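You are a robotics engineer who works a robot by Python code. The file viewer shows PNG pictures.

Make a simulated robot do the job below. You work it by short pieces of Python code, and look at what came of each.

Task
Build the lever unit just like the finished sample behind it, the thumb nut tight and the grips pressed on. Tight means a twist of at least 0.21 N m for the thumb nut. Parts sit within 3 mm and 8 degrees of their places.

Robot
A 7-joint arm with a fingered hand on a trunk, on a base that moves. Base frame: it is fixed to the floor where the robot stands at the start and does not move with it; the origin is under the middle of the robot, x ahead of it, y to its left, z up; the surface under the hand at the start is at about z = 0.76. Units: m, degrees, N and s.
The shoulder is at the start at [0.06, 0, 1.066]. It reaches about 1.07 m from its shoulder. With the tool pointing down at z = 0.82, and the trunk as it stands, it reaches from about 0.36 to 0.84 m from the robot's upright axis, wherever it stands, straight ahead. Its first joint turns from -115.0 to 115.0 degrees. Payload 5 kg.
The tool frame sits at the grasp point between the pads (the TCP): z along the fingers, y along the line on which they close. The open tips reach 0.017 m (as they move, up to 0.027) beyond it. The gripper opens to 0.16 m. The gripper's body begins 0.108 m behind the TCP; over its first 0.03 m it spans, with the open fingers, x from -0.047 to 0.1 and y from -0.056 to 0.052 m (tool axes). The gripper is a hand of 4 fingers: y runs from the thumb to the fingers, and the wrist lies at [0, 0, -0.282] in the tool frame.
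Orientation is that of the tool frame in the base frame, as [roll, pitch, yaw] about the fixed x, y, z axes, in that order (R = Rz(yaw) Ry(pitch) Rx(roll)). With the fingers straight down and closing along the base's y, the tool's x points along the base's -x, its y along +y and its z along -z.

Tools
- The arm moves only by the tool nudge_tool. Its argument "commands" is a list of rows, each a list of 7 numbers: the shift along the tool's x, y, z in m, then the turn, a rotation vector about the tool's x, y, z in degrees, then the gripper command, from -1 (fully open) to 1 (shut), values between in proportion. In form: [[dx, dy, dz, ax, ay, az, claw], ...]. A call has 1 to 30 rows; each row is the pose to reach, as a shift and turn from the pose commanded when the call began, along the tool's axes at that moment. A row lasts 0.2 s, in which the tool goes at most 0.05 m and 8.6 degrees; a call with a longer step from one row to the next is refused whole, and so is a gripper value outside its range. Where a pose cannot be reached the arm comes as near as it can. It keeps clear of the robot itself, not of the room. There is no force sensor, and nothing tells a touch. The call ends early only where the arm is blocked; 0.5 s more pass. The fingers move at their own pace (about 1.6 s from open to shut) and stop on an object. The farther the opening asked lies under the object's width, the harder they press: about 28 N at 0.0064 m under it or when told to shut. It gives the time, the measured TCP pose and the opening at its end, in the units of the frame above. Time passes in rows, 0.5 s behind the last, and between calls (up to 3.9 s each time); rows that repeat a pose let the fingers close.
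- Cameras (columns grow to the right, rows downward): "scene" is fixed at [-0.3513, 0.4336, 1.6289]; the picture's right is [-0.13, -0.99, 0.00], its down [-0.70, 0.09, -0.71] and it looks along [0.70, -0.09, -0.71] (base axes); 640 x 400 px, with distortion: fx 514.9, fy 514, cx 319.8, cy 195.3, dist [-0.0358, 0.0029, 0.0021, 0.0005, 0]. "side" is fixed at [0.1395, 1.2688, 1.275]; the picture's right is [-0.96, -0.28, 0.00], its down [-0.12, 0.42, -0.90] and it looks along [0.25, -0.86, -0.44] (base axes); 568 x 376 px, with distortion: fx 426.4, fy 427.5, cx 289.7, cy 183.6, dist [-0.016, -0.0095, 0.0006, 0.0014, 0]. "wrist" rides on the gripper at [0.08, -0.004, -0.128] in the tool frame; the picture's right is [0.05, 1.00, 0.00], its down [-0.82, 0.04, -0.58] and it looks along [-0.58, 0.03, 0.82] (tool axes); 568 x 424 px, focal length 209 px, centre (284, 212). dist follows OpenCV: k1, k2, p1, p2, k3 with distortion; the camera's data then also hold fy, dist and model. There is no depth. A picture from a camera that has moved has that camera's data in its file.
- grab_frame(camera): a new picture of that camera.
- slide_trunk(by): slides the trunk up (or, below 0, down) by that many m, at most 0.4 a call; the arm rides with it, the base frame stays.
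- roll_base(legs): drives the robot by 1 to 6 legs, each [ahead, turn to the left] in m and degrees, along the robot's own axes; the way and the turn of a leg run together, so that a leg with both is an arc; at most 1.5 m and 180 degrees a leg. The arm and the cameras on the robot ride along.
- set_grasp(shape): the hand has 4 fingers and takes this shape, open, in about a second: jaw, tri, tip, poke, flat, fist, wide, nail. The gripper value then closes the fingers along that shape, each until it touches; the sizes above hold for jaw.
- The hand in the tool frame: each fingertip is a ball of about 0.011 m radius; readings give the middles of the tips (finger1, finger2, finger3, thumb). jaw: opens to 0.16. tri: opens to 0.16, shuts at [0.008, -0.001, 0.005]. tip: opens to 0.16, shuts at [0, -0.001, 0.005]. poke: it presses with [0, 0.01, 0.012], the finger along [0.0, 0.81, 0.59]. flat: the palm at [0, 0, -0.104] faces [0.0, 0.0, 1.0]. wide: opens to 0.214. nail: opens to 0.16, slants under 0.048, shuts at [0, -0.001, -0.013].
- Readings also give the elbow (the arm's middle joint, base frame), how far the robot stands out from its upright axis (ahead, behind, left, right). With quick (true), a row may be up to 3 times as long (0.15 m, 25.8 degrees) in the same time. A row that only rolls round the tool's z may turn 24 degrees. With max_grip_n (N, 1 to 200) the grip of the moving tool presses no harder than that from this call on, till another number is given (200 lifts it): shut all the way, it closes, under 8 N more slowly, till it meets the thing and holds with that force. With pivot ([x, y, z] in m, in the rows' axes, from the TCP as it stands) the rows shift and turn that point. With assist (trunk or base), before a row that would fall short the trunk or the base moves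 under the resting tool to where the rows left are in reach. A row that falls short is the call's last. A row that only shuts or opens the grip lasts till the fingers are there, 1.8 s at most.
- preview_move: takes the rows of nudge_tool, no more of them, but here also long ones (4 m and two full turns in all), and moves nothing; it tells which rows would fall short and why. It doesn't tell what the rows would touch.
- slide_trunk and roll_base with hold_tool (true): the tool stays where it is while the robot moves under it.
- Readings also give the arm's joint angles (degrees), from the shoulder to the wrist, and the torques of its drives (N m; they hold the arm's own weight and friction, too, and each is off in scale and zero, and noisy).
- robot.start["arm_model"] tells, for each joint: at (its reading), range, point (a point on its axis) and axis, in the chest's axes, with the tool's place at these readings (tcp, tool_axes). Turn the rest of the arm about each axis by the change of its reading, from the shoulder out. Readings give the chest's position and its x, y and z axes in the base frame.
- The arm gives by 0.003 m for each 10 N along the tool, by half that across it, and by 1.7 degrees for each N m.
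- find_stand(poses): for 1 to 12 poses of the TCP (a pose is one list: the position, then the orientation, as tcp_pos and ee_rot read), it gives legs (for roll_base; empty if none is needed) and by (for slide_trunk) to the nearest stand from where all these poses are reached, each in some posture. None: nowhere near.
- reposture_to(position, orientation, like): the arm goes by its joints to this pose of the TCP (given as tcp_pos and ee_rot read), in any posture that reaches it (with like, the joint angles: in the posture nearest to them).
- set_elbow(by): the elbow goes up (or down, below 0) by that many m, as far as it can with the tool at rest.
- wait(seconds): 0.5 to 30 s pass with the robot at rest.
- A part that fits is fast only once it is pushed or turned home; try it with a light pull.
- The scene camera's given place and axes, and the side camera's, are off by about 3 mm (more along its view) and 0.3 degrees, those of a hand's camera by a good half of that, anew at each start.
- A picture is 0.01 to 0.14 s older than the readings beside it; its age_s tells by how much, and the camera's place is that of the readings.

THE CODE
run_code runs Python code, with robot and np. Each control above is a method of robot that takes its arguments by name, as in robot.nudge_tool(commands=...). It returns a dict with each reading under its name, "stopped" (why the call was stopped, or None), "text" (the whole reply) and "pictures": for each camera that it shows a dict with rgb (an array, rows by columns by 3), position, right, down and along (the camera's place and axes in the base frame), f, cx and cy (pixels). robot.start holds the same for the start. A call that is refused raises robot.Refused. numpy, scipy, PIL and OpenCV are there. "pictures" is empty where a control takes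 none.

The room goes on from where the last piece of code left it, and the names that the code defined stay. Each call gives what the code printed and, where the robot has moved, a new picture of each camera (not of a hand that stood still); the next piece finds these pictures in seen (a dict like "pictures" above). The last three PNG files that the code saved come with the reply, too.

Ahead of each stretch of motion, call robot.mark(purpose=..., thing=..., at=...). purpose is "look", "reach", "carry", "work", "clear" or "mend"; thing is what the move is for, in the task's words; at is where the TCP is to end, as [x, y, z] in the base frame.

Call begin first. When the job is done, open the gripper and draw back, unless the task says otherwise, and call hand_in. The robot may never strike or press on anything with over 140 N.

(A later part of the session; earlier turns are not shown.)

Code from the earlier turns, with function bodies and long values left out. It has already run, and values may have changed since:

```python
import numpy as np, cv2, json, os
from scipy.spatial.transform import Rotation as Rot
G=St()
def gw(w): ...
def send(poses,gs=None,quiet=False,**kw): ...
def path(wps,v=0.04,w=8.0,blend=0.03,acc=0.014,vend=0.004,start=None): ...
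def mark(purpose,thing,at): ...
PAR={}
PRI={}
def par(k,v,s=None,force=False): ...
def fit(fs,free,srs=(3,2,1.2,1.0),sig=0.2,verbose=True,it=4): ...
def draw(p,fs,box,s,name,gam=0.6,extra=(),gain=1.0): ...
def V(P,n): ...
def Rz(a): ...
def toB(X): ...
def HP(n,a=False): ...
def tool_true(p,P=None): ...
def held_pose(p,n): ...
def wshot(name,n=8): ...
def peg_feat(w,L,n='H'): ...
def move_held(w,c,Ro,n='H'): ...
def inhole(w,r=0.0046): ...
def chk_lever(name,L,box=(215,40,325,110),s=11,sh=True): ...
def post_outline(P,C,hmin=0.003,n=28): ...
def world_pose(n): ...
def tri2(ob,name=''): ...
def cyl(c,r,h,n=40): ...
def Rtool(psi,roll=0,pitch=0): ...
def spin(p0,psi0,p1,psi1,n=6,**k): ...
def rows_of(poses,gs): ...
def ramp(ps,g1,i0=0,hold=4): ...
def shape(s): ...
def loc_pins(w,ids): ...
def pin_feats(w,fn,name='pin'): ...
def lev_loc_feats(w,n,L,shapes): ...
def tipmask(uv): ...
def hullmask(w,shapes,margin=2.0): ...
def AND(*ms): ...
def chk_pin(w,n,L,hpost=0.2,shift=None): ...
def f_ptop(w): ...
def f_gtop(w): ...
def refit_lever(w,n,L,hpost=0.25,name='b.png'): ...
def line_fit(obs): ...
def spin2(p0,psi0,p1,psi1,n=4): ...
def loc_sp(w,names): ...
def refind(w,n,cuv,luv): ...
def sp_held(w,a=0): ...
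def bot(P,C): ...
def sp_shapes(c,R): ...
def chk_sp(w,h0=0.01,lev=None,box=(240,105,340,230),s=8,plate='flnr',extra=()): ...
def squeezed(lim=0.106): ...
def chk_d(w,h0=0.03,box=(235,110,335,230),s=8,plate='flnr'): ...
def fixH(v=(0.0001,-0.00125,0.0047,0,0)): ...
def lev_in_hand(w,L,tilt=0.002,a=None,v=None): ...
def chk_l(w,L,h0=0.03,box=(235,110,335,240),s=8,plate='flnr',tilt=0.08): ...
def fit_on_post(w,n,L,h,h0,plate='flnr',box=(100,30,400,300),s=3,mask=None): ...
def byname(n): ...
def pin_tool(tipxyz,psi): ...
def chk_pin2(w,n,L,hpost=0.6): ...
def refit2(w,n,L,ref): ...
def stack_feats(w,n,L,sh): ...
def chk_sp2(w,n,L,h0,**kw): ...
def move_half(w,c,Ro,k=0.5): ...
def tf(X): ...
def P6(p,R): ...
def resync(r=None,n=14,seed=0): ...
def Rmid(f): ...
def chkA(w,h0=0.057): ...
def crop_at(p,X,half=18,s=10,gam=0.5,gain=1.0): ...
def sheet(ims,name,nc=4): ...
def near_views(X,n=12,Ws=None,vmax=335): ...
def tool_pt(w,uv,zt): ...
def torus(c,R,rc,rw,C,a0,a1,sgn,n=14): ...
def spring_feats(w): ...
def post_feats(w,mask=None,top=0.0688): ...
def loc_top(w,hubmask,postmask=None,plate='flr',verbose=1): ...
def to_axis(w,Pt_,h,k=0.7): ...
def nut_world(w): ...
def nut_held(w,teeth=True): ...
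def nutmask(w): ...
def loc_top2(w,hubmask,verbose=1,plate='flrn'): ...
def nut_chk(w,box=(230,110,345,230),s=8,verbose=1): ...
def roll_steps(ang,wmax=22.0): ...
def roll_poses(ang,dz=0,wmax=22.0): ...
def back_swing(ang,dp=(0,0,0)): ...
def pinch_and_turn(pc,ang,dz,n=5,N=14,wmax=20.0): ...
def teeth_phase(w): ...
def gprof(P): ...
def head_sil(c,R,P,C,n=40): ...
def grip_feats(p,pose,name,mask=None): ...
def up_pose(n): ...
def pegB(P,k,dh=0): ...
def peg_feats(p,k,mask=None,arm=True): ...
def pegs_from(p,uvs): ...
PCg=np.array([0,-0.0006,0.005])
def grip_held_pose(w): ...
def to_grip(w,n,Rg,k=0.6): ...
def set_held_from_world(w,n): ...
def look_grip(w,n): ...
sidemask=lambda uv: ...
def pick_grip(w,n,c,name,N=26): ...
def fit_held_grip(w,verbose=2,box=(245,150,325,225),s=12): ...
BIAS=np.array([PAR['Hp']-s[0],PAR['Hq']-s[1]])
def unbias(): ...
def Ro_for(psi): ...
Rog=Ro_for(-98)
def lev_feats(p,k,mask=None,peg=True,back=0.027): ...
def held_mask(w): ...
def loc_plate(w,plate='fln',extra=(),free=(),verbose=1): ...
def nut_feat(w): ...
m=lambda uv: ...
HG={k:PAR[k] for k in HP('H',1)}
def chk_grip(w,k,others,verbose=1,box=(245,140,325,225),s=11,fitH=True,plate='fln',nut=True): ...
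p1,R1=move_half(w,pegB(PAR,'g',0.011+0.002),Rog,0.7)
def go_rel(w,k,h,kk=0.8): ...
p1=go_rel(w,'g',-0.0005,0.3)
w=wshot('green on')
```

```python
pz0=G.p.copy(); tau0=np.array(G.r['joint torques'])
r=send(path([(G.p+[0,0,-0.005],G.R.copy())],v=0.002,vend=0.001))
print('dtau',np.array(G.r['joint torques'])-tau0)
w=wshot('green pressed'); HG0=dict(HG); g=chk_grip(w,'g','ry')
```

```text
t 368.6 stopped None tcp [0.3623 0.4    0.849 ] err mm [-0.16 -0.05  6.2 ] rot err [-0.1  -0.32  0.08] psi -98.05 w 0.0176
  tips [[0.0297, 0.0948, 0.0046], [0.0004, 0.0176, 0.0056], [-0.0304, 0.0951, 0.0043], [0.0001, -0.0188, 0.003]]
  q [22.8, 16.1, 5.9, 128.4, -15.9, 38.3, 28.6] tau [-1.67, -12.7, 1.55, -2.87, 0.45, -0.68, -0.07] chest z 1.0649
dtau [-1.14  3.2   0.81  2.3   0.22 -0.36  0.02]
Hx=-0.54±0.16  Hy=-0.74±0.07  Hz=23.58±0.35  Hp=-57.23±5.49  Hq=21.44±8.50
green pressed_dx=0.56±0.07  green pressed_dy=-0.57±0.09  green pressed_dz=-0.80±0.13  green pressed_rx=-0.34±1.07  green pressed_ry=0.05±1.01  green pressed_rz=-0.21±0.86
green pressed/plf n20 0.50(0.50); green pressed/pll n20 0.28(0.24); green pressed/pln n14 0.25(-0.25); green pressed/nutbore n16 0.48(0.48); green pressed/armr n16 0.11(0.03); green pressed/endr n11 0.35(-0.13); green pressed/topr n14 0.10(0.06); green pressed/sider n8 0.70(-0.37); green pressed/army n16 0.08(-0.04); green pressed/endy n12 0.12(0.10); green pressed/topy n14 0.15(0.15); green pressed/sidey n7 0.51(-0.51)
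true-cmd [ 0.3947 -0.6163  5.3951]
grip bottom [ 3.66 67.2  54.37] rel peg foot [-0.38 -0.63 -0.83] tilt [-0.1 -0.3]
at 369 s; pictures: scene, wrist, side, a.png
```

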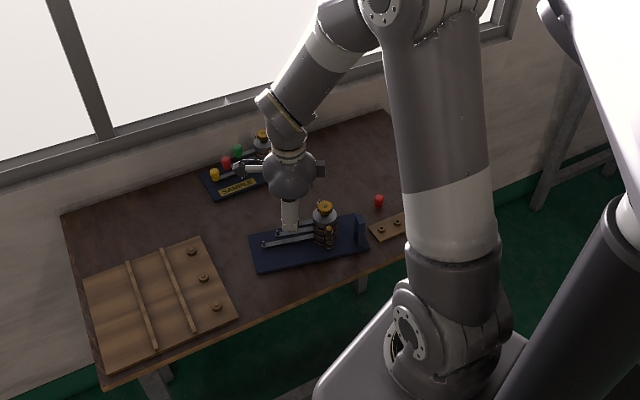

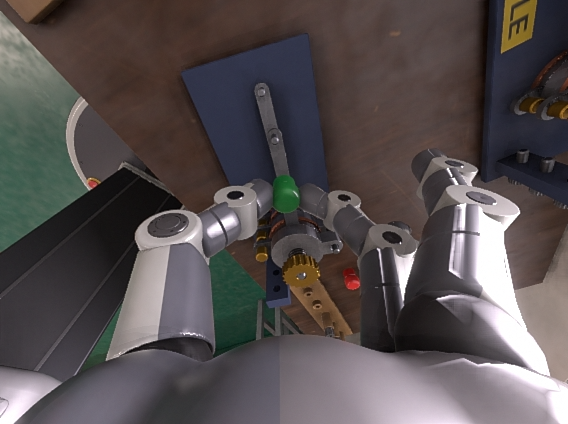

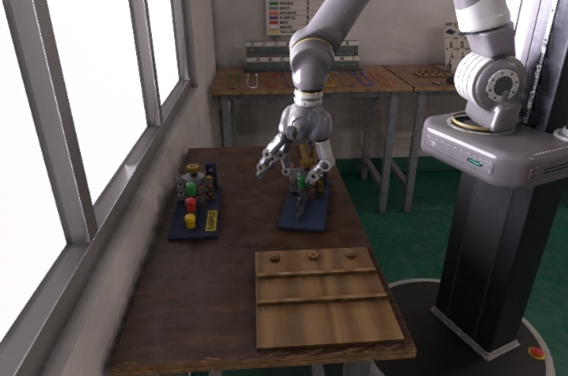

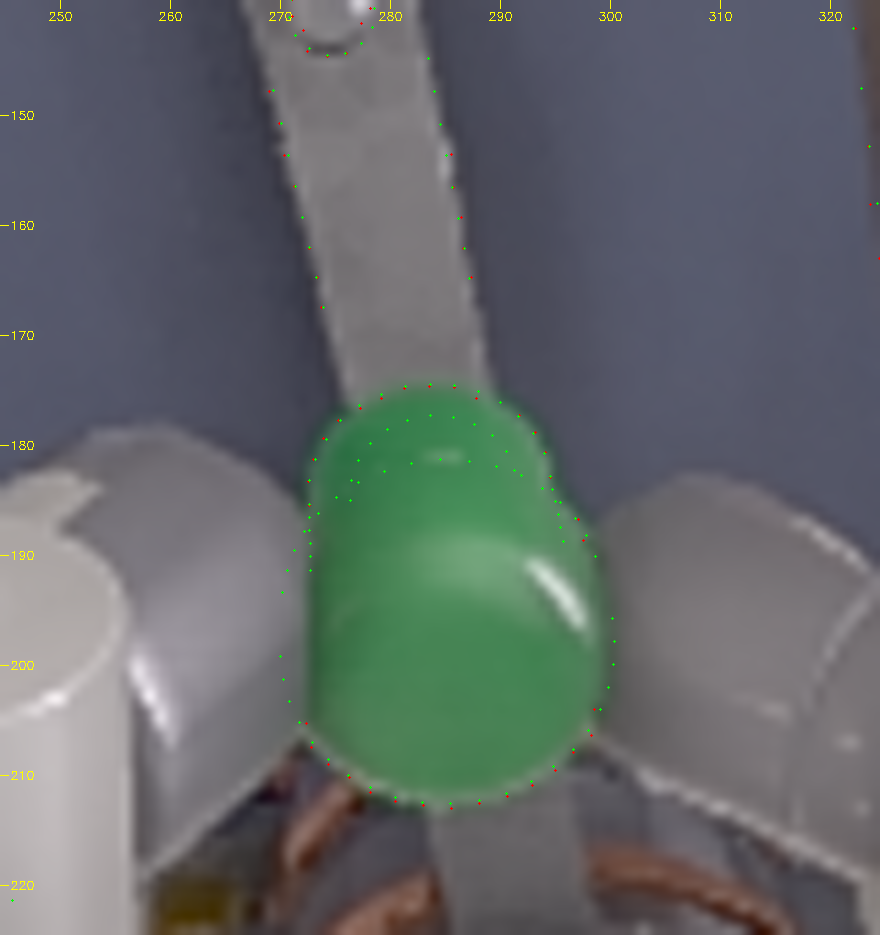

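```python
ev=Rz(PAR['Ba'])@[1,0,0]; eu=Rz(PAR['Ba'])@[0,1,0]
pn=pz0+[0,0,0.0003]
p1=pn-ev*0.0048
mark('work','short lever',p1)
r=send(path([(pn-ev*0.001,G.R.copy()),(p1,G.R.copy())],v=0.0025,vend=0.001,blend=0))
print('dtau',np.array(G.r['joint torques'])-tau0)
w=wshot('green swung'); HG['Hz']=0.0230; HG['Hx']=0.0; g=chk_grip(w,'g','')
lf=sum([lev_feats(w,k,held_mask(w)) for k in 'ry'],[]); fit(lf,['Prv','Pyv'],srs=(3,2,1),verbose=1)
```

```text
t 369.7 stopped None tcp [0.3611 0.4    0.8495] err mm [3.36 0.63 1.39] rot err [-0.03 -0.53  0.09] psi -98.05 w 0.0171
  tips [[0.0297, 0.0948, 0.0046], [0.0001, 0.0196, 0.0063], [-0.0304, 0.0951, 0.0043], [0.0001, -0.0188, 0.003]]
  q [22.8, 15.6, 5.9, 129.0, -15.9, 37.9, 28.7] tau [-1.34, -15.57, 1.21, -1.01, 0.54, 1.78, -0.09] chest z 1.0658
dtau [-0.81  0.33  0.47  4.16  0.31  2.1   0.  ]
Hx=0.41±0.16  Hy=0.09±0.07  Hz=22.85±0.34  Hp=-60.10±5.56  Hq=7.68±8.29
green swung_dx=0.60±0.12  green swung_dy=-0.75±0.13  green swung_dz=-1.07±0.13  green swung_rx=0.02±1.19  green swung_ry=-0.14±1.06  green swung_rz=0.27±1.00
green swung/plf n20 0.79(0.79); green swung/pll n20 0.41(0.16); green swung/pln n14 0.26(-0.26); green swung/nutbore n16 0.45(0.30)
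true-cmd [ 3.9604 -0.1245  0.3238]
grip bottom [ 3.57 67.87 55.39] rel peg foot [-0.47  0.04  0.19] tilt [0.  0.4]
Prv=4.84±0.06  Pyv=2.98±0.06
at 370 s; pictures: scene, wrist, side, a.png
```

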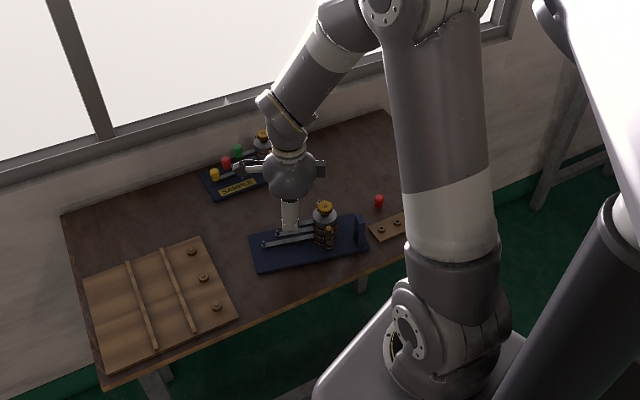

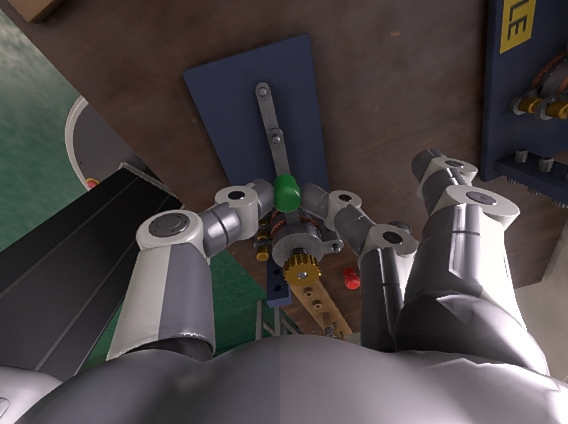

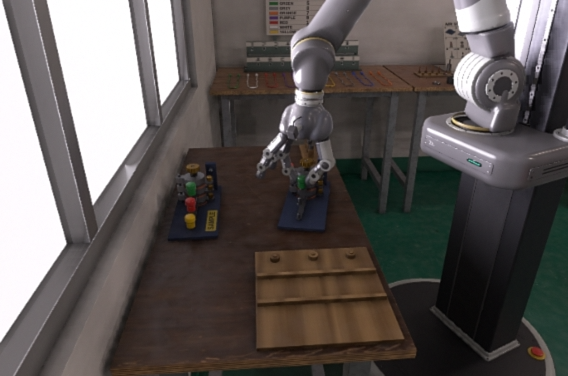

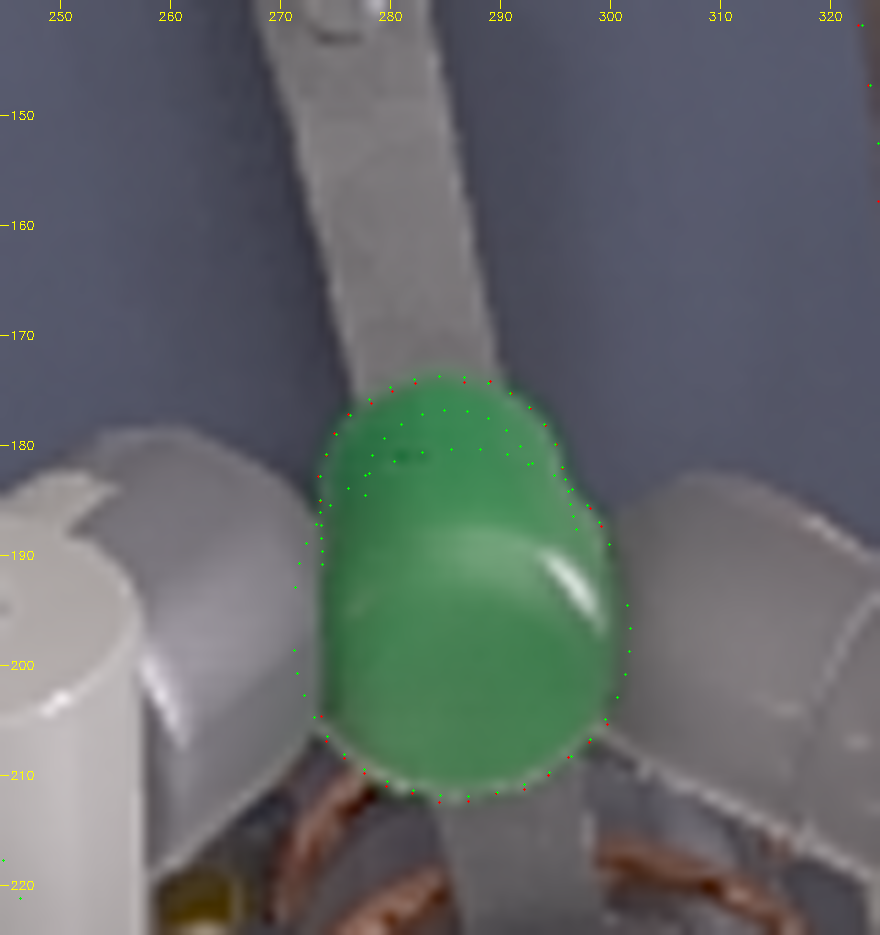

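```python
def side_step(d,name,k='g',others='ry'):
    p1=G.p-ev*d; r=send(path([(p1,G.R.copy())],v=0.002,vend=0.001))
    print('dtau',np.array(G.r['joint torques'])-tau0)
    w=wshot(name); g=chk_grip(w,k,'',verbose=0); print('cam fix',[round(PAR[name+'_d'+a]*1e3,2) for a in 'xyz'],'rz',round(np.degrees(PAR[name+'_rz']),2),'true-cmd',(tool_true(w)[0]-w['cp'])*1e3)
    if others:
        lf=sum([lev_feats(w,o,held_mask(w)) for o in others],[]); fit(lf,['P'+o+'v' for o in others],srs=(3,2,1),verbose=1)
    return w
w=side_step(0.0037,'green swung 2')
```

```text
t 370.4 stopped None tcp [0.3587 0.4001 0.8491] err mm [4.61 1.29 0.97] rot err [ 0.01 -0.62  0.13] psi -98.01 w 0.0171
  tips [[0.0297, 0.0948, 0.0046], [-0.0008, 0.0192, 0.0055], [-0.0304, 0.0951, 0.0043], [-0.0001, -0.0179, 0.0033]]
  q [22.6, 15.2, 5.9, 129.5, -15.8, 37.4, 29.0] tau [-0.61, -15.51, 1.14, 0.32, 0.46, 2.39, -0.16] chest z 1.0658
dtau [-0.08  0.39  0.4   5.49  0.23  2.71 -0.07]
grip bottom [ 3.82 67.91 55.98] rel peg foot [-0.22  0.08  0.78] tilt [0.  0.8]
cam fix [np.float64(2.55), np.float64(-0.87), np.float64(-0.07)] rz -0.07 true-cmd [7.1608 0.4266 0.8977]
Prv=4.94±0.07  Pyv=2.78±0.06
at 370 s; pictures: scene, wrist, side, a.png
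```

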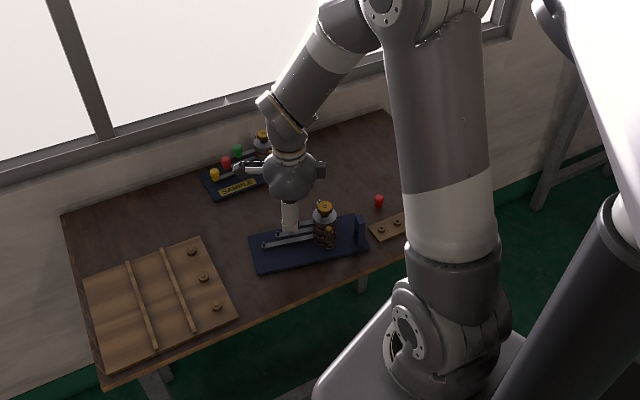

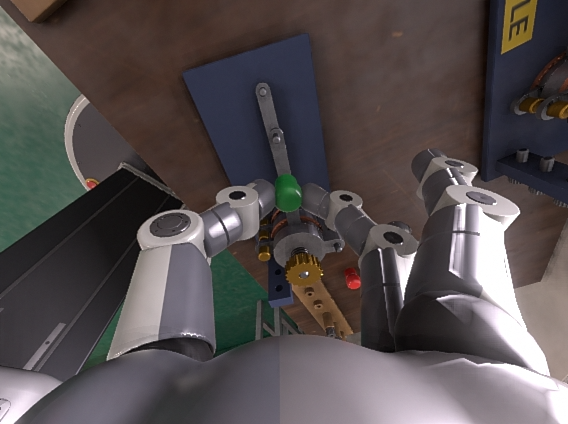

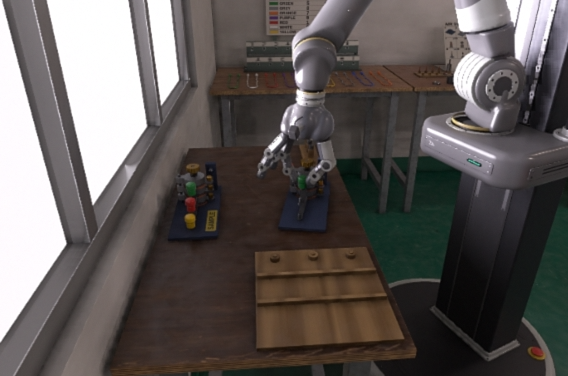

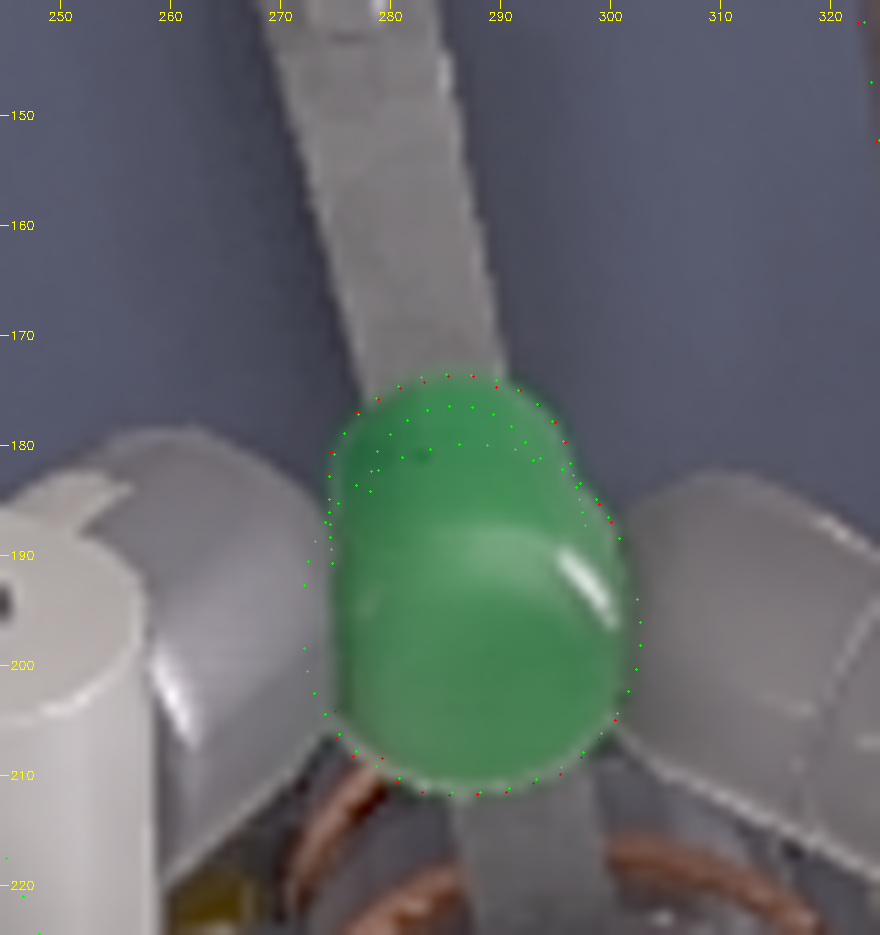

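```python
pn2=pn-ev*0.002
mark('work','green grip',pn2+[0,0,0.004])
r=send(path([(pn2,G.R.copy()),(pn2+[0,0,0.004],G.R.copy())],v=0.003,vend=0.001,blend=0))
print('dtau',np.array(G.r['joint torques'])-tau0)
w=wshot('green pulled'); g=chk_grip(w,'g','',verbose=0); n_='green pulled'
print('cam fix',[round(PAR[n_+'_d'+a]*1e3,2) for a in 'xyz'],'rz',round(np.degrees(PAR[n_+'_rz']),2),'true-cmd',(tool_true(w)[0]-w['cp'])*1e3,V(PAR,'H')*1e3)
```

```text
t 371.6 stopped None tcp [0.3597 0.3998 0.8528] err mm [-0.77 -0.02  0.68] rot err [-0.09 -0.26  0.02] psi -98.12 w 0.017
  tips [[0.0297, 0.0948, 0.0046], [-0.0004, 0.019, 0.0066], [-0.0304, 0.0951, 0.0043], [0.0003, -0.0194, 0.0036]]
  q [22.9, 15.3, 6.0, 128.8, -15.7, 38.8, 28.1] tau [1.1, -16.4, 0.03, -5.04, -0.05, 0.14, -0.14] chest z 1.0658
dtau [ 1.63 -0.5  -0.71  0.13 -0.28  0.46 -0.05]
grip bottom [ 3.38 67.84 58.41] rel peg foot [-0.66  0.01  3.21] tilt [-0.1 -0.1]
cam fix [np.float64(2.13), np.float64(-1.01), np.float64(-1.25)] rz -0.07 true-cmd [ 1.3552 -1.0263 -0.5689] [ 0.8271 -0.24   22.9175]
at 372 s; pictures: scene, wrist, side, a.png
```

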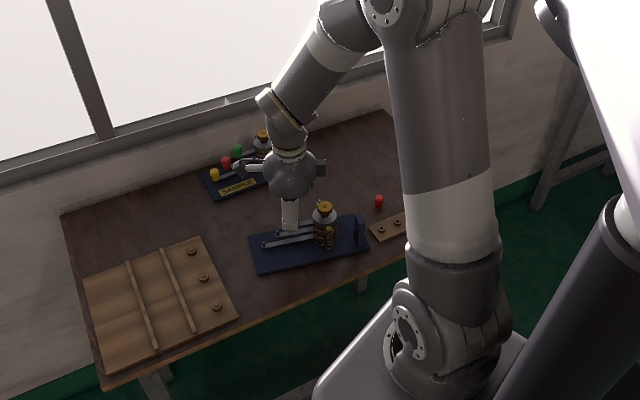

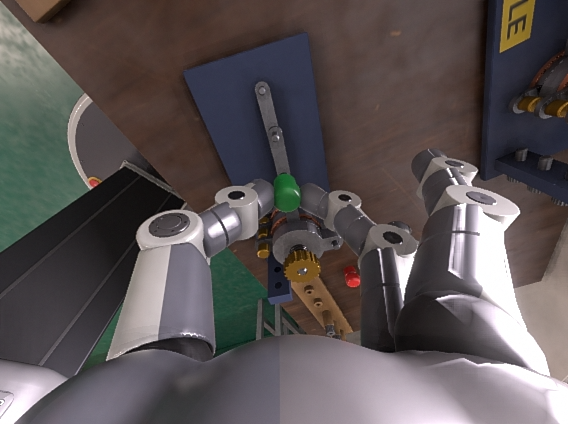

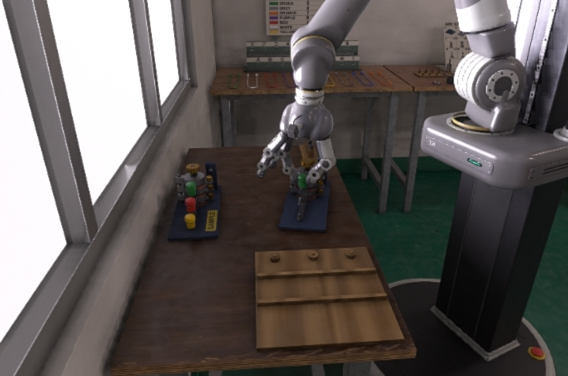

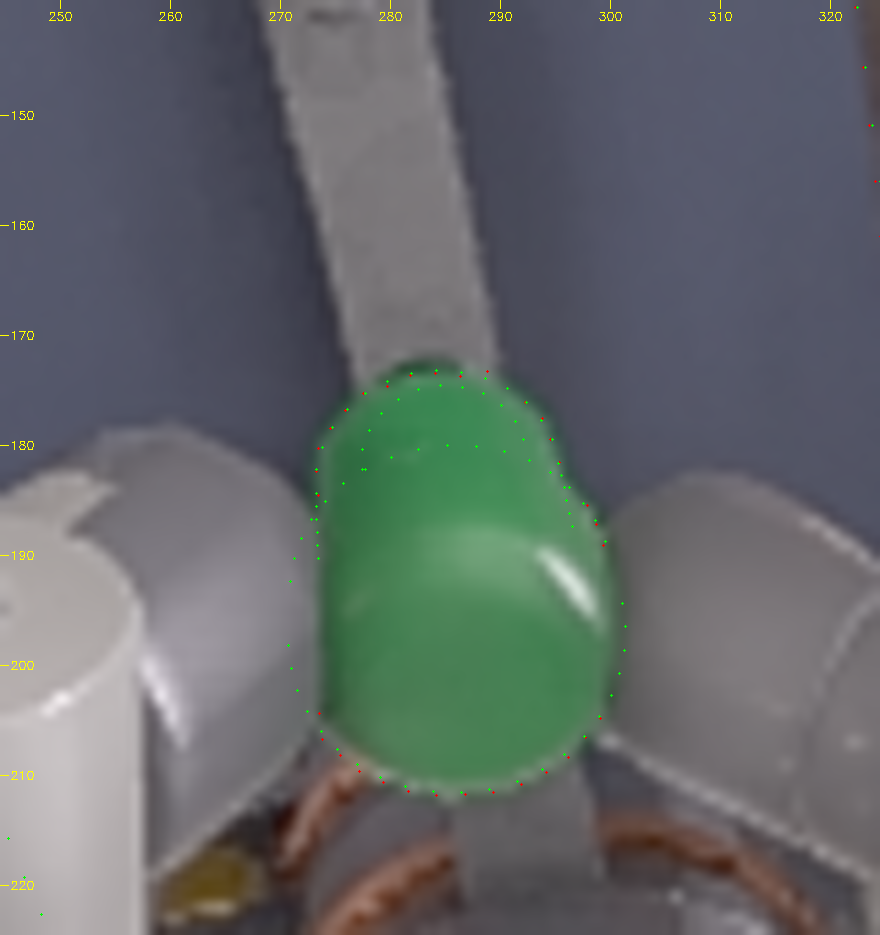

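```python
def shift_plate(d,da=0):
    for a,v_ in zip('xy',d): PAR['B'+a]+=v_; PAR['A'+a]+=v_
    PAR['Ba']+=da
shift_plate((-0.0017,0.0002))
HG.update({'Hx':0.0006,'Hy':-0.0003,'Hz':0.0232})
p1=G.p+[0,0,0.0095]
mark('mend','green grip',p1)
r=send(path([(p1,G.R.copy())],v=0.005,vend=0.002))
w=wshot('green clear'); g=chk_grip(w,'g','ry')
```

```text
t 372.3 stopped None tcp [0.3606 0.4    0.8622] err mm [0.15 0.26 0.55] rot err [-0.14 -0.13  0.08] psi -98.05 w 0.017
  tips [[0.0297, 0.0948, 0.0046], [-0.0004, 0.019, 0.0066], [-0.0304, 0.0951, 0.0043], [0.0003, -0.0194, 0.0036]]
  q [22.9, 14.1, 6.1, 128.3, -15.9, 40.7, 27.3] tau [-0.22, -15.68, 0.09, -5.68, 0.0, -0.01, -0.14] chest z 1.0658
Hx=0.58±0.16  Hy=-0.29±0.07  Hz=23.05±0.34  Hp=-66.08±5.38  Hq=16.90±8.27
green clear_dx=0.51±0.07  green clear_dy=-0.03±0.10  green clear_dz=-0.22±0.15  green clear_rx=0.01±1.10  green clear_ry=-0.86±0.99  green clear_rz=-2.45±0.83
green clear/plf n19 0.20(0.18); green clear/pll n19 0.22(0.01); green clear/pln n15 0.21(-0.20); green clear/nutbore n16 0.31(0.12); green clear/armr n16 0.17(-0.12); green clear/endr n11 0.26(0.01); green clear/topr n14 0.21(0.12); green clear/sider n8 0.79(0.27); green clear/army n16 0.05(-0.02); green clear/endy n12 0.12(-0.03); green clear/topy n13 0.30(0.25); green clear/sidey n7 0.56(-0.56)
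true-cmd [0.6585 0.225  0.3275]
grip bottom [ 4.36 68.49 68.66] rel peg foot [ 0.32  0.66 13.46] tilt [ 0.6 -0.2]
at 372 s; pictures: scene, wrist, side, a.png
```

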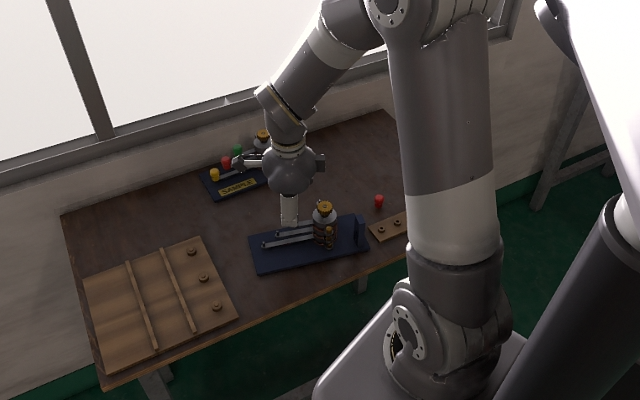

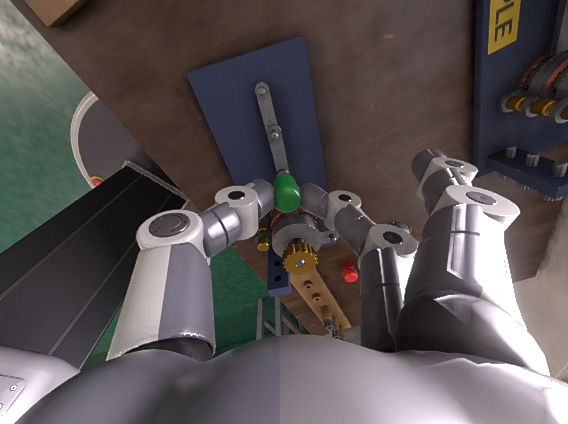

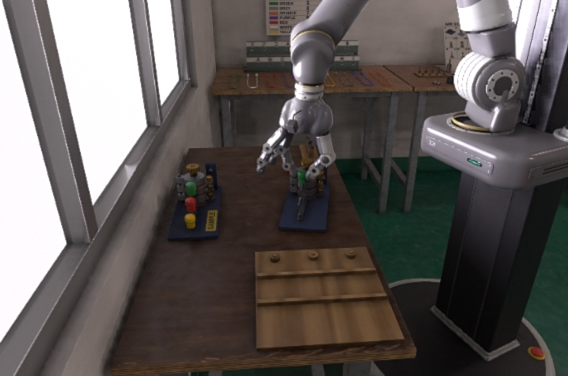

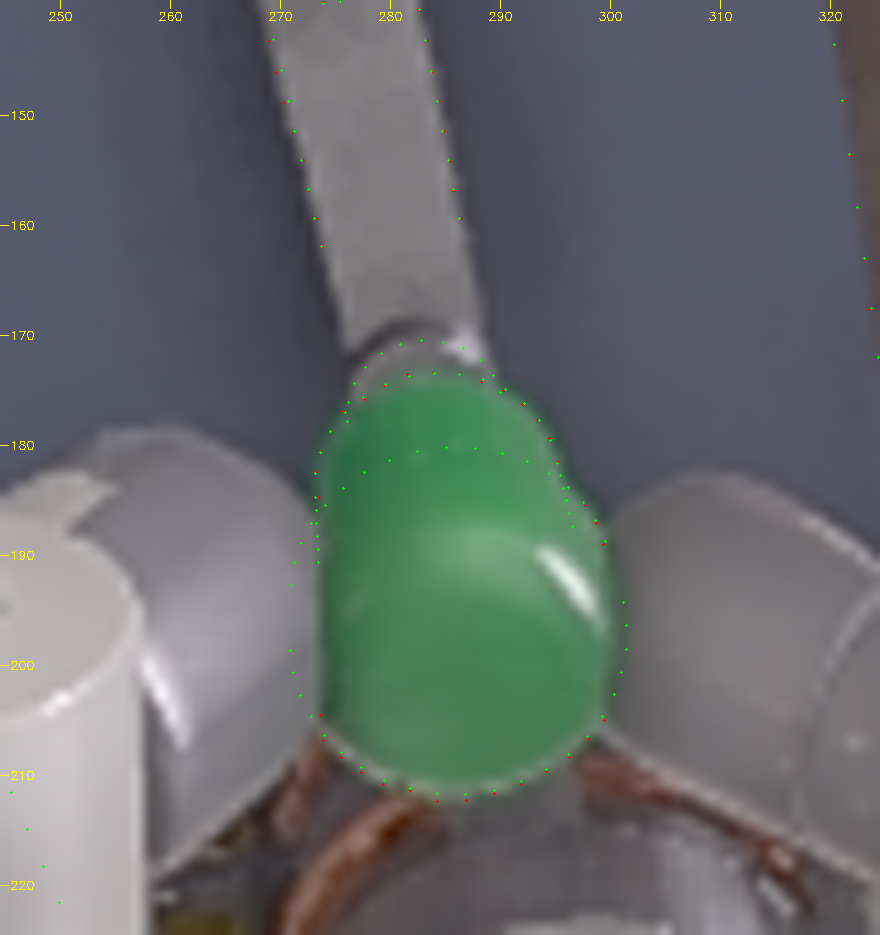

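```python
ZERO=-0.00025*(ev+eu)
p1=go_rel(w,'g',0.005,1.0)+ZERO
r=send([(np.r_[p1[:2],G.p[2]],G.R.copy())]+path([(p1,G.R.copy())],v=0.0025,vend=0.002,start=(np.r_[p1[:2],G.p[2]],G.R)))
tau0=np.array(G.r['joint torques'])
w=wshot('green half on 2'); g=chk_grip(w,'g','ry')
```

```text
t 373.6 stopped None tcp [0.361  0.3989 0.853 ] err mm [ 0.9   0.09 -0.18] rot err [-0.1  -0.2   0.08] psi -98.05 w 0.017
  tips [[0.0297, 0.0948, 0.0046], [-0.0004, 0.019, 0.0066], [-0.0304, 0.0951, 0.0043], [0.0003, -0.0194, 0.0036]]
  q [23.0, 15.2, 5.9, 128.7, -15.6, 39.0, 27.7] tau [1.37, -16.25, -0.95, -4.03, -0.24, 0.07, -0.07] chest z 1.0658
Hx=1.22±0.15  Hy=-0.28±0.07  Hz=22.84±0.33  Hp=-59.53±5.30  Hq=35.50±8.21
green half on 2_dx=-0.36±0.07  green half on 2_dy=-0.23±0.09  green half on 2_dz=-0.48±0.14  green half on 2_rx=0.42±1.09  green half on 2_ry=-0.41±1.01  green half on 2_rz=-1.36±0.86
green half on 2/plf n19 0.39(0.38); green half on 2/pll n19 0.34(-0.05); green half on 2/pln n15 0.25(-0.25); green half on 2/nutbore n16 0.45(0.10); green half on 2/armr n16 0.18(-0.03); green half on 2/endr n11 0.19(-0.11); green half on 2/topr n14 0.25(0.23); green half on 2/sider n7 0.67(-0.67); green half on 2/army n16 0.12(-0.00); green half on 2/endy n12 0.15(0.04); green half on 2/topy n13 0.49(0.49); green half on 2/sidey n8 0.85(0.11)
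true-cmd [ 0.5476 -0.1499 -0.6574]
grip bottom [ 3.83 67.86 59.43] rel peg foot [-0.21  0.03  4.23] tilt [-0.2 -1.2]
at 374 s; pictures: scene, wrist, side, a.png
```

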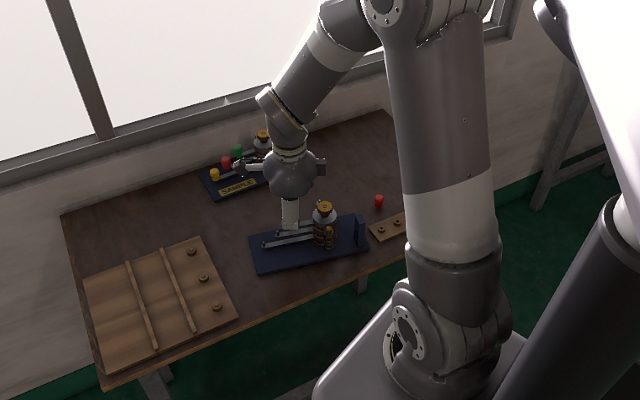

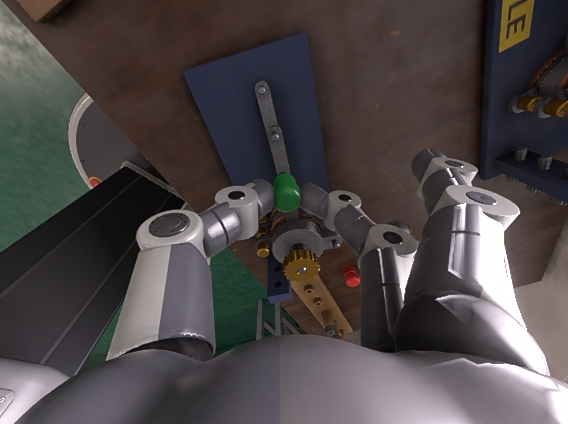

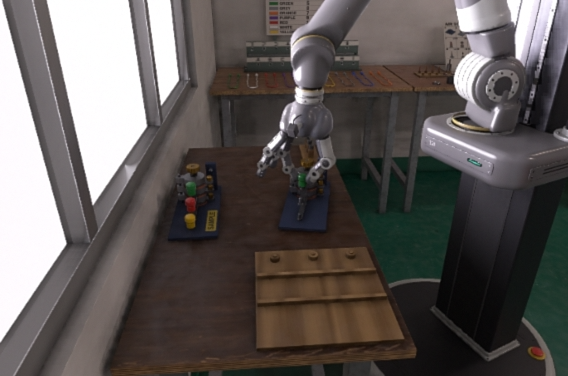

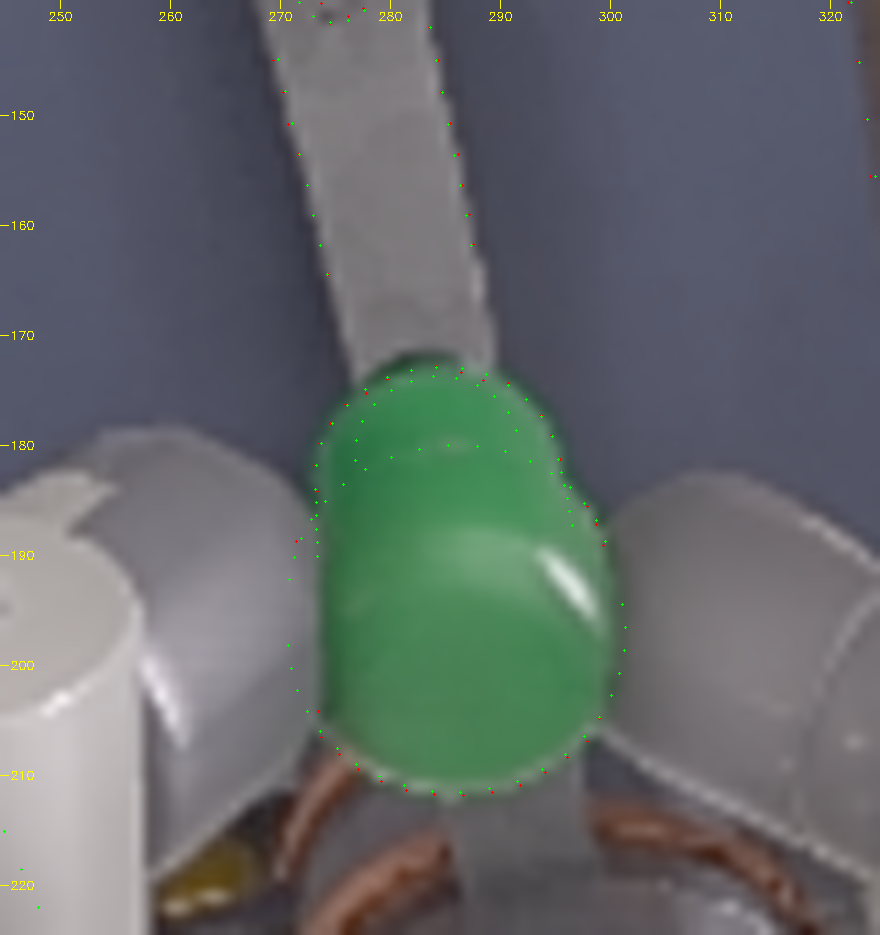

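```python
pseat=G.p+eu*0.0005+ev*0.0002+[0,0,-0.0042]
mark('work','green grip',pseat)
r=send(path([(pseat,G.R.copy()),(pseat+[0,0,-0.012],G.R.copy())],v=0.003,vend=0.0015,blend=0))
print('dtau',np.array(G.r['joint torques'])-tau0)
w=wshot('green pressed 2'); HG['Hz']=0.0225; g=chk_grip(w,'g','ry')
```

```text
t 375.2 stopped None tcp [0.3596 0.3995 0.8471] err mm [-0.55  0.2  10.16] rot err [ 0.03 -0.38  0.12] psi -98.02 w 0.0193
  tips [[0.0297, 0.0948, 0.0046], [0.0003, 0.019, 0.0057], [-0.0304, 0.0951, 0.0043], [0.0003, -0.0194, 0.0036]]
  q [22.7, 16.1, 5.7, 128.8, -15.5, 37.7, 28.4] tau [1.2, -6.28, -1.91, 0.12, -0.5, -0.71, -0.07] chest z 1.0653
dtau [-0.17  9.97 -0.96  4.15 -0.26 -0.78  0.  ]
Hx=-0.06±0.16  Hy=-0.37±0.08  Hz=22.30±0.35  Hp=-59.14±6.02  Hq=21.76±8.57
green pressed 2_dx=1.25±0.07  green pressed 2_dy=-0.09±0.09  green pressed 2_dz=0.18±0.14  green pressed 2_rx=-0.07±1.07  green pressed 2_ry=-0.94±1.00  green pressed 2_rz=-1.95±0.86
green pressed 2/plf n19 0.58(0.58); green pressed 2/pll n19 0.26(0.09); green pressed 2/pln n14 0.26(-0.07); green pressed 2/nutbore n15 0.67(0.55); green pressed 2/armr n16 0.11(-0.00); green pressed 2/endr n11 0.21(-0.05); green pressed 2/topr n14 0.15(0.13); green pressed 2/sider n8 0.63(-0.39); green pressed 2/army n16 0.11(-0.06); green pressed 2/endy n12 0.17(-0.04); green pressed 2/topy n12 0.33(0.33); green pressed 2/sidey n8 0.71(-0.48)
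true-cmd [ 0.6983  0.115  10.3441]
grip bottom [ 3.83 67.43 54.76] rel peg foot [-0.22 -0.4  -0.44] tilt [-0.2 -0.5]
at 375 s; pictures: scene, wrist, side, a.png
```

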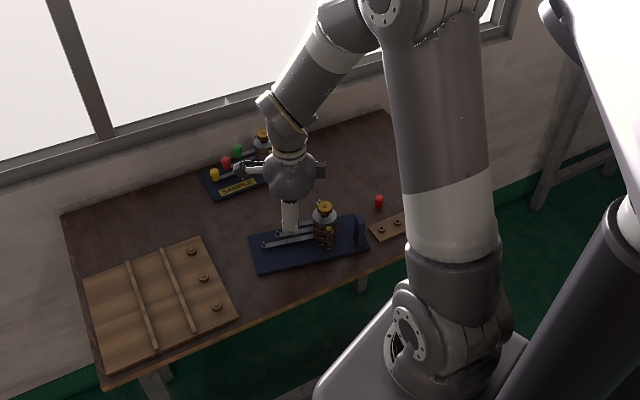

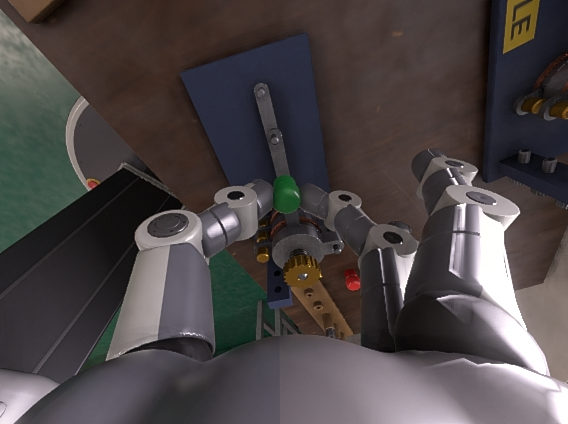

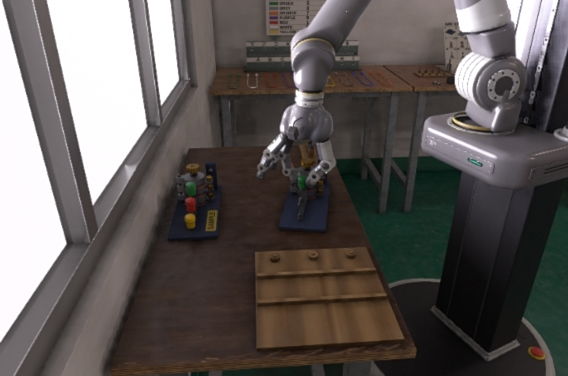

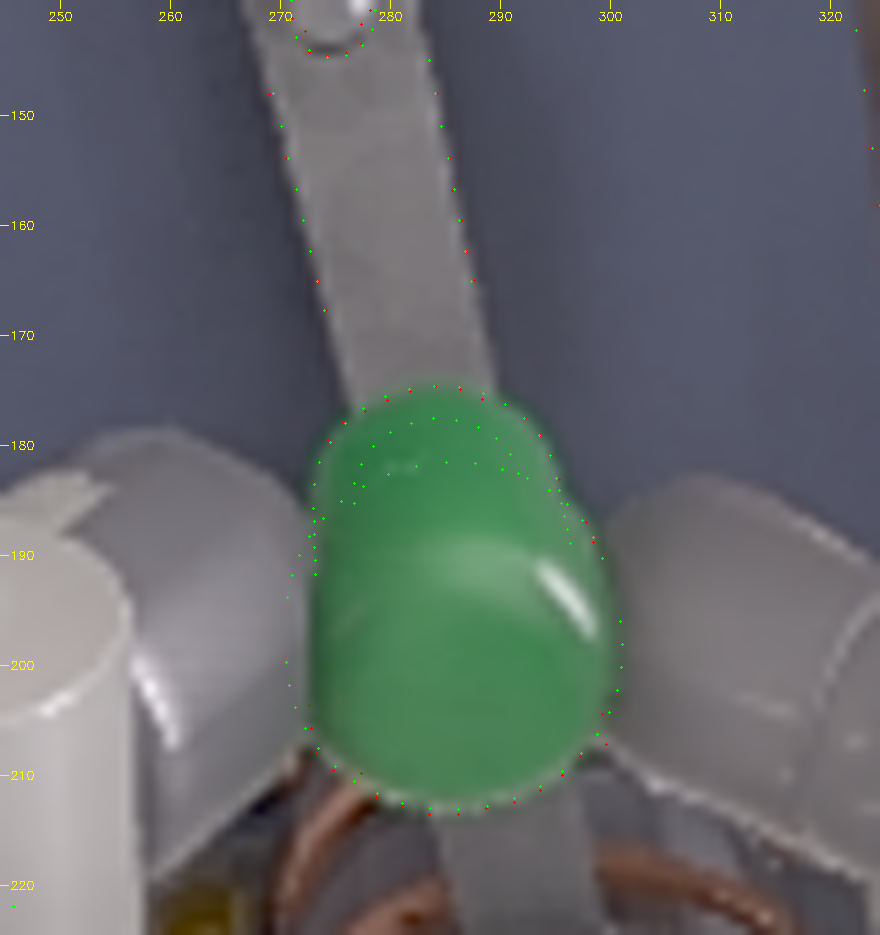

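```python
p1=np.r_[G.p[:2],0.8478+0.0032]
r=send(path([(p1,G.R.copy())],v=0.004,vend=0.001))
print('dtau',np.array(G.r['joint torques'])-tau0)
w=wshot('green pulled 2'); HG['Hz']=0.0226; g=chk_grip(w,'g','ry')
```

```text
t 376.3 stopped None tcp [0.361  0.3991 0.8497] err mm [ 0.81 -0.18 -1.28] rot err [-0.19 -0.1   0.04] psi -98.08 w 0.0179
  tips [[0.0297, 0.0948, 0.0046], [0.0009, 0.0183, 0.0061], [-0.0304, 0.0951, 0.0043], [0.0003, -0.0194, 0.0036]]
  q [22.5, 15.6, 5.6, 128.7, -15.6, 38.6, 28.1] tau [0.39, -19.29, -0.13, -6.12, -0.07, 0.4, -0.19] chest z 1.0655
dtau [-0.98 -3.04  0.82 -2.09  0.17  0.33 -0.12]
Hx=0.64±0.16  Hy=-0.63±0.08  Hz=22.56±0.35  Hp=-51.51±5.78  Hq=-7.04±7.94
green pulled 2_dx=0.06±0.07  green pulled 2_dy=0.21±0.09  green pulled 2_dz=-0.79±0.13  green pulled 2_rx=0.24±1.07  green pulled 2_ry=-0.32±0.99  green pulled 2_rz=-1.66±0.84
green pulled 2/plf n21 0.56(0.53); green pulled 2/pll n20 0.24(-0.03); green pulled 2/pln n14 0.21(-0.21); green pulled 2/nutbore n15 0.42(0.26); green pulled 2/armr n16 0.12(-0.05); green pulled 2/endr n11 0.15(-0.05); green pulled 2/topr n14 0.27(0.09); green pulled 2/sider n8 0.59(-0.46); green pulled 2/army n16 0.12(-0.06); green pulled 2/endy n12 0.08(0.08); green pulled 2/topy n14 0.25(0.25); green pulled 2/sidey n8 0.59(-0.59)
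true-cmd [ 0.8762  0.0275 -2.0752]
grip bottom [ 3.81 68.   56.09] rel peg foot [-0.23  0.17  0.89] tilt [0.2 1.4]
at 376 s; pictures: scene, wrist, side, a.png
```

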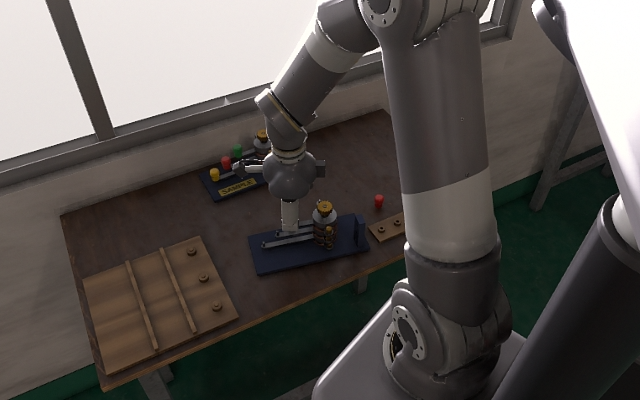

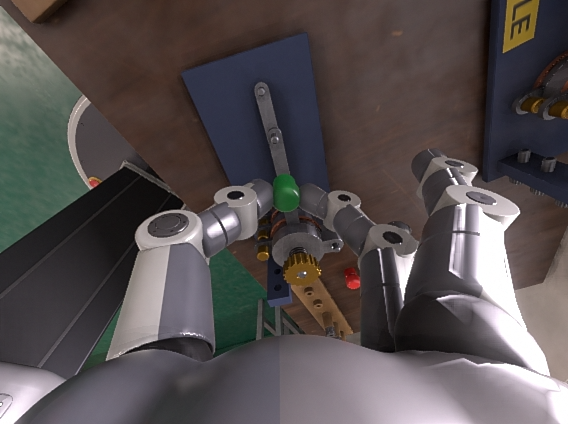

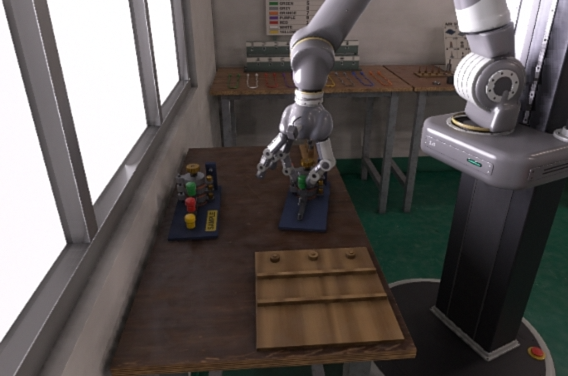

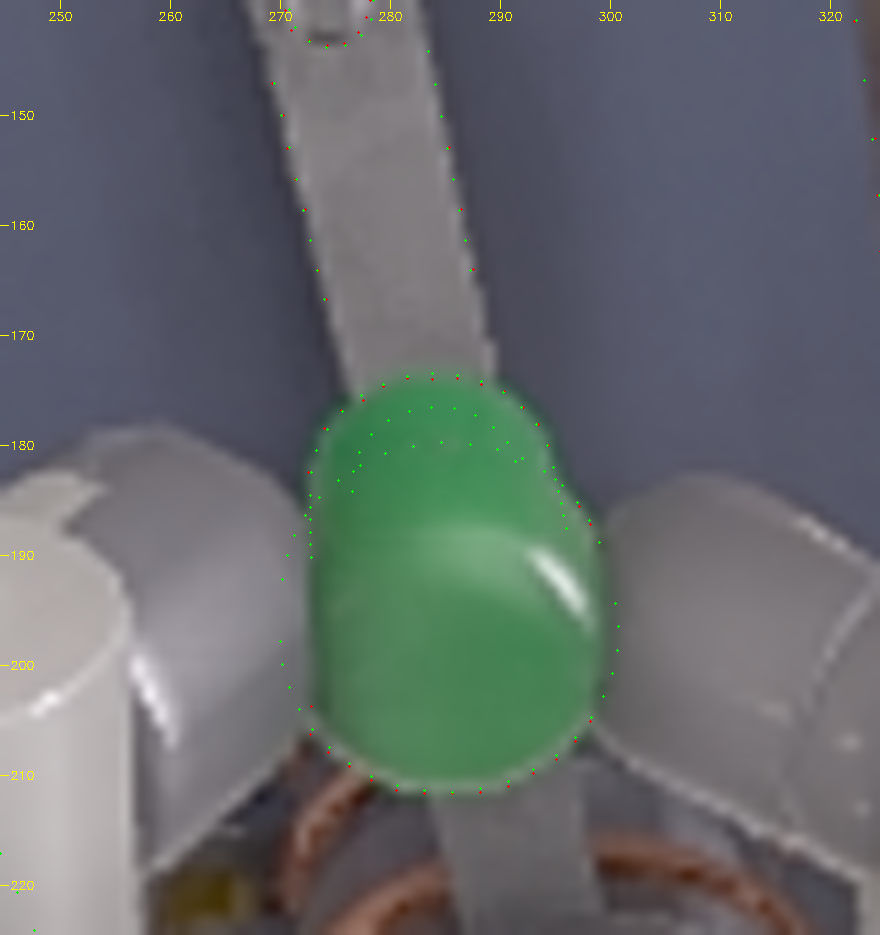

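```python
def release_up(thing,z,p_neutral,Rnext=None,wopen=0.034):
    mark('clear',thing,np.r_[p_neutral[:2],z])
    ps=[(p_neutral,G.R.copy())]*2
    up=path([(np.r_[p_neutral[:2],z],G.R.copy() if Rnext is None else Rnext)],v=0.02,vend=0.012,start=(p_neutral,G.R))
    return send(ps+up,[gw(0.027),gw(wopen)]+[gw(wopen)]*len(up),quiet=True)
release_up('green grip',0.888,np.r_[G.p[:2],0.8485])
Rg=Rtool(-98,3.0); gc=V(PAR,'Gr')+[0,0,0.020]; ph=gc+[0,0,0.028]-Rg@PCg
mark('reach','red grip',gc-Rg@PCg)
ps=path([(np.array([0.385,0.365,0.897]),Rg),(np.array([0.435,0.255,0.89]),Rg),(ph+[0,0.002,0.018],Rg),(ph,Rg,0.015)],v=0.04,blend=0.02); print(len(ps))
r=send(ps,gw(0.036))
w=wshot('above red'); c=look_grip(w,'Gr')
```

```text
10
t 380.7 stopped None tcp [0.4516 0.1934 0.8136] err mm [-2.65 -1.1  -0.62] rot err [0.11 0.12 0.01] psi -98.00 w 0.0362
  tips [[0.0304, 0.1241, -0.0152], [-0.0002, 0.028, 0.0061], [-0.0308, 0.125, -0.0148], [0.0001, -0.0298, 0.0035]]
  q [46.8, 25.9, 0.0, 119.7, -9.5, 36.5, -5.5] tau [-0.66, -20.69, 0.02, -4.64, 0.17, -0.15, -0.1] chest z 1.0661
Grx=452.43±0.04  Gry=194.14±0.10  Grz=761.23±0.18
above red/grim n14 0.24(-0.13); above red/gside n0 0.00(0.00); above red/ghead n28 0.13(0.12)
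head in tool [ 0.7736 -0.8697 32.3477] pinch mid -0.05 0.10000000000000113 true-cmd [-2.6532 -1.1016 -0.6156]
at 381 s; pictures: scene, wrist, side, a.png
```

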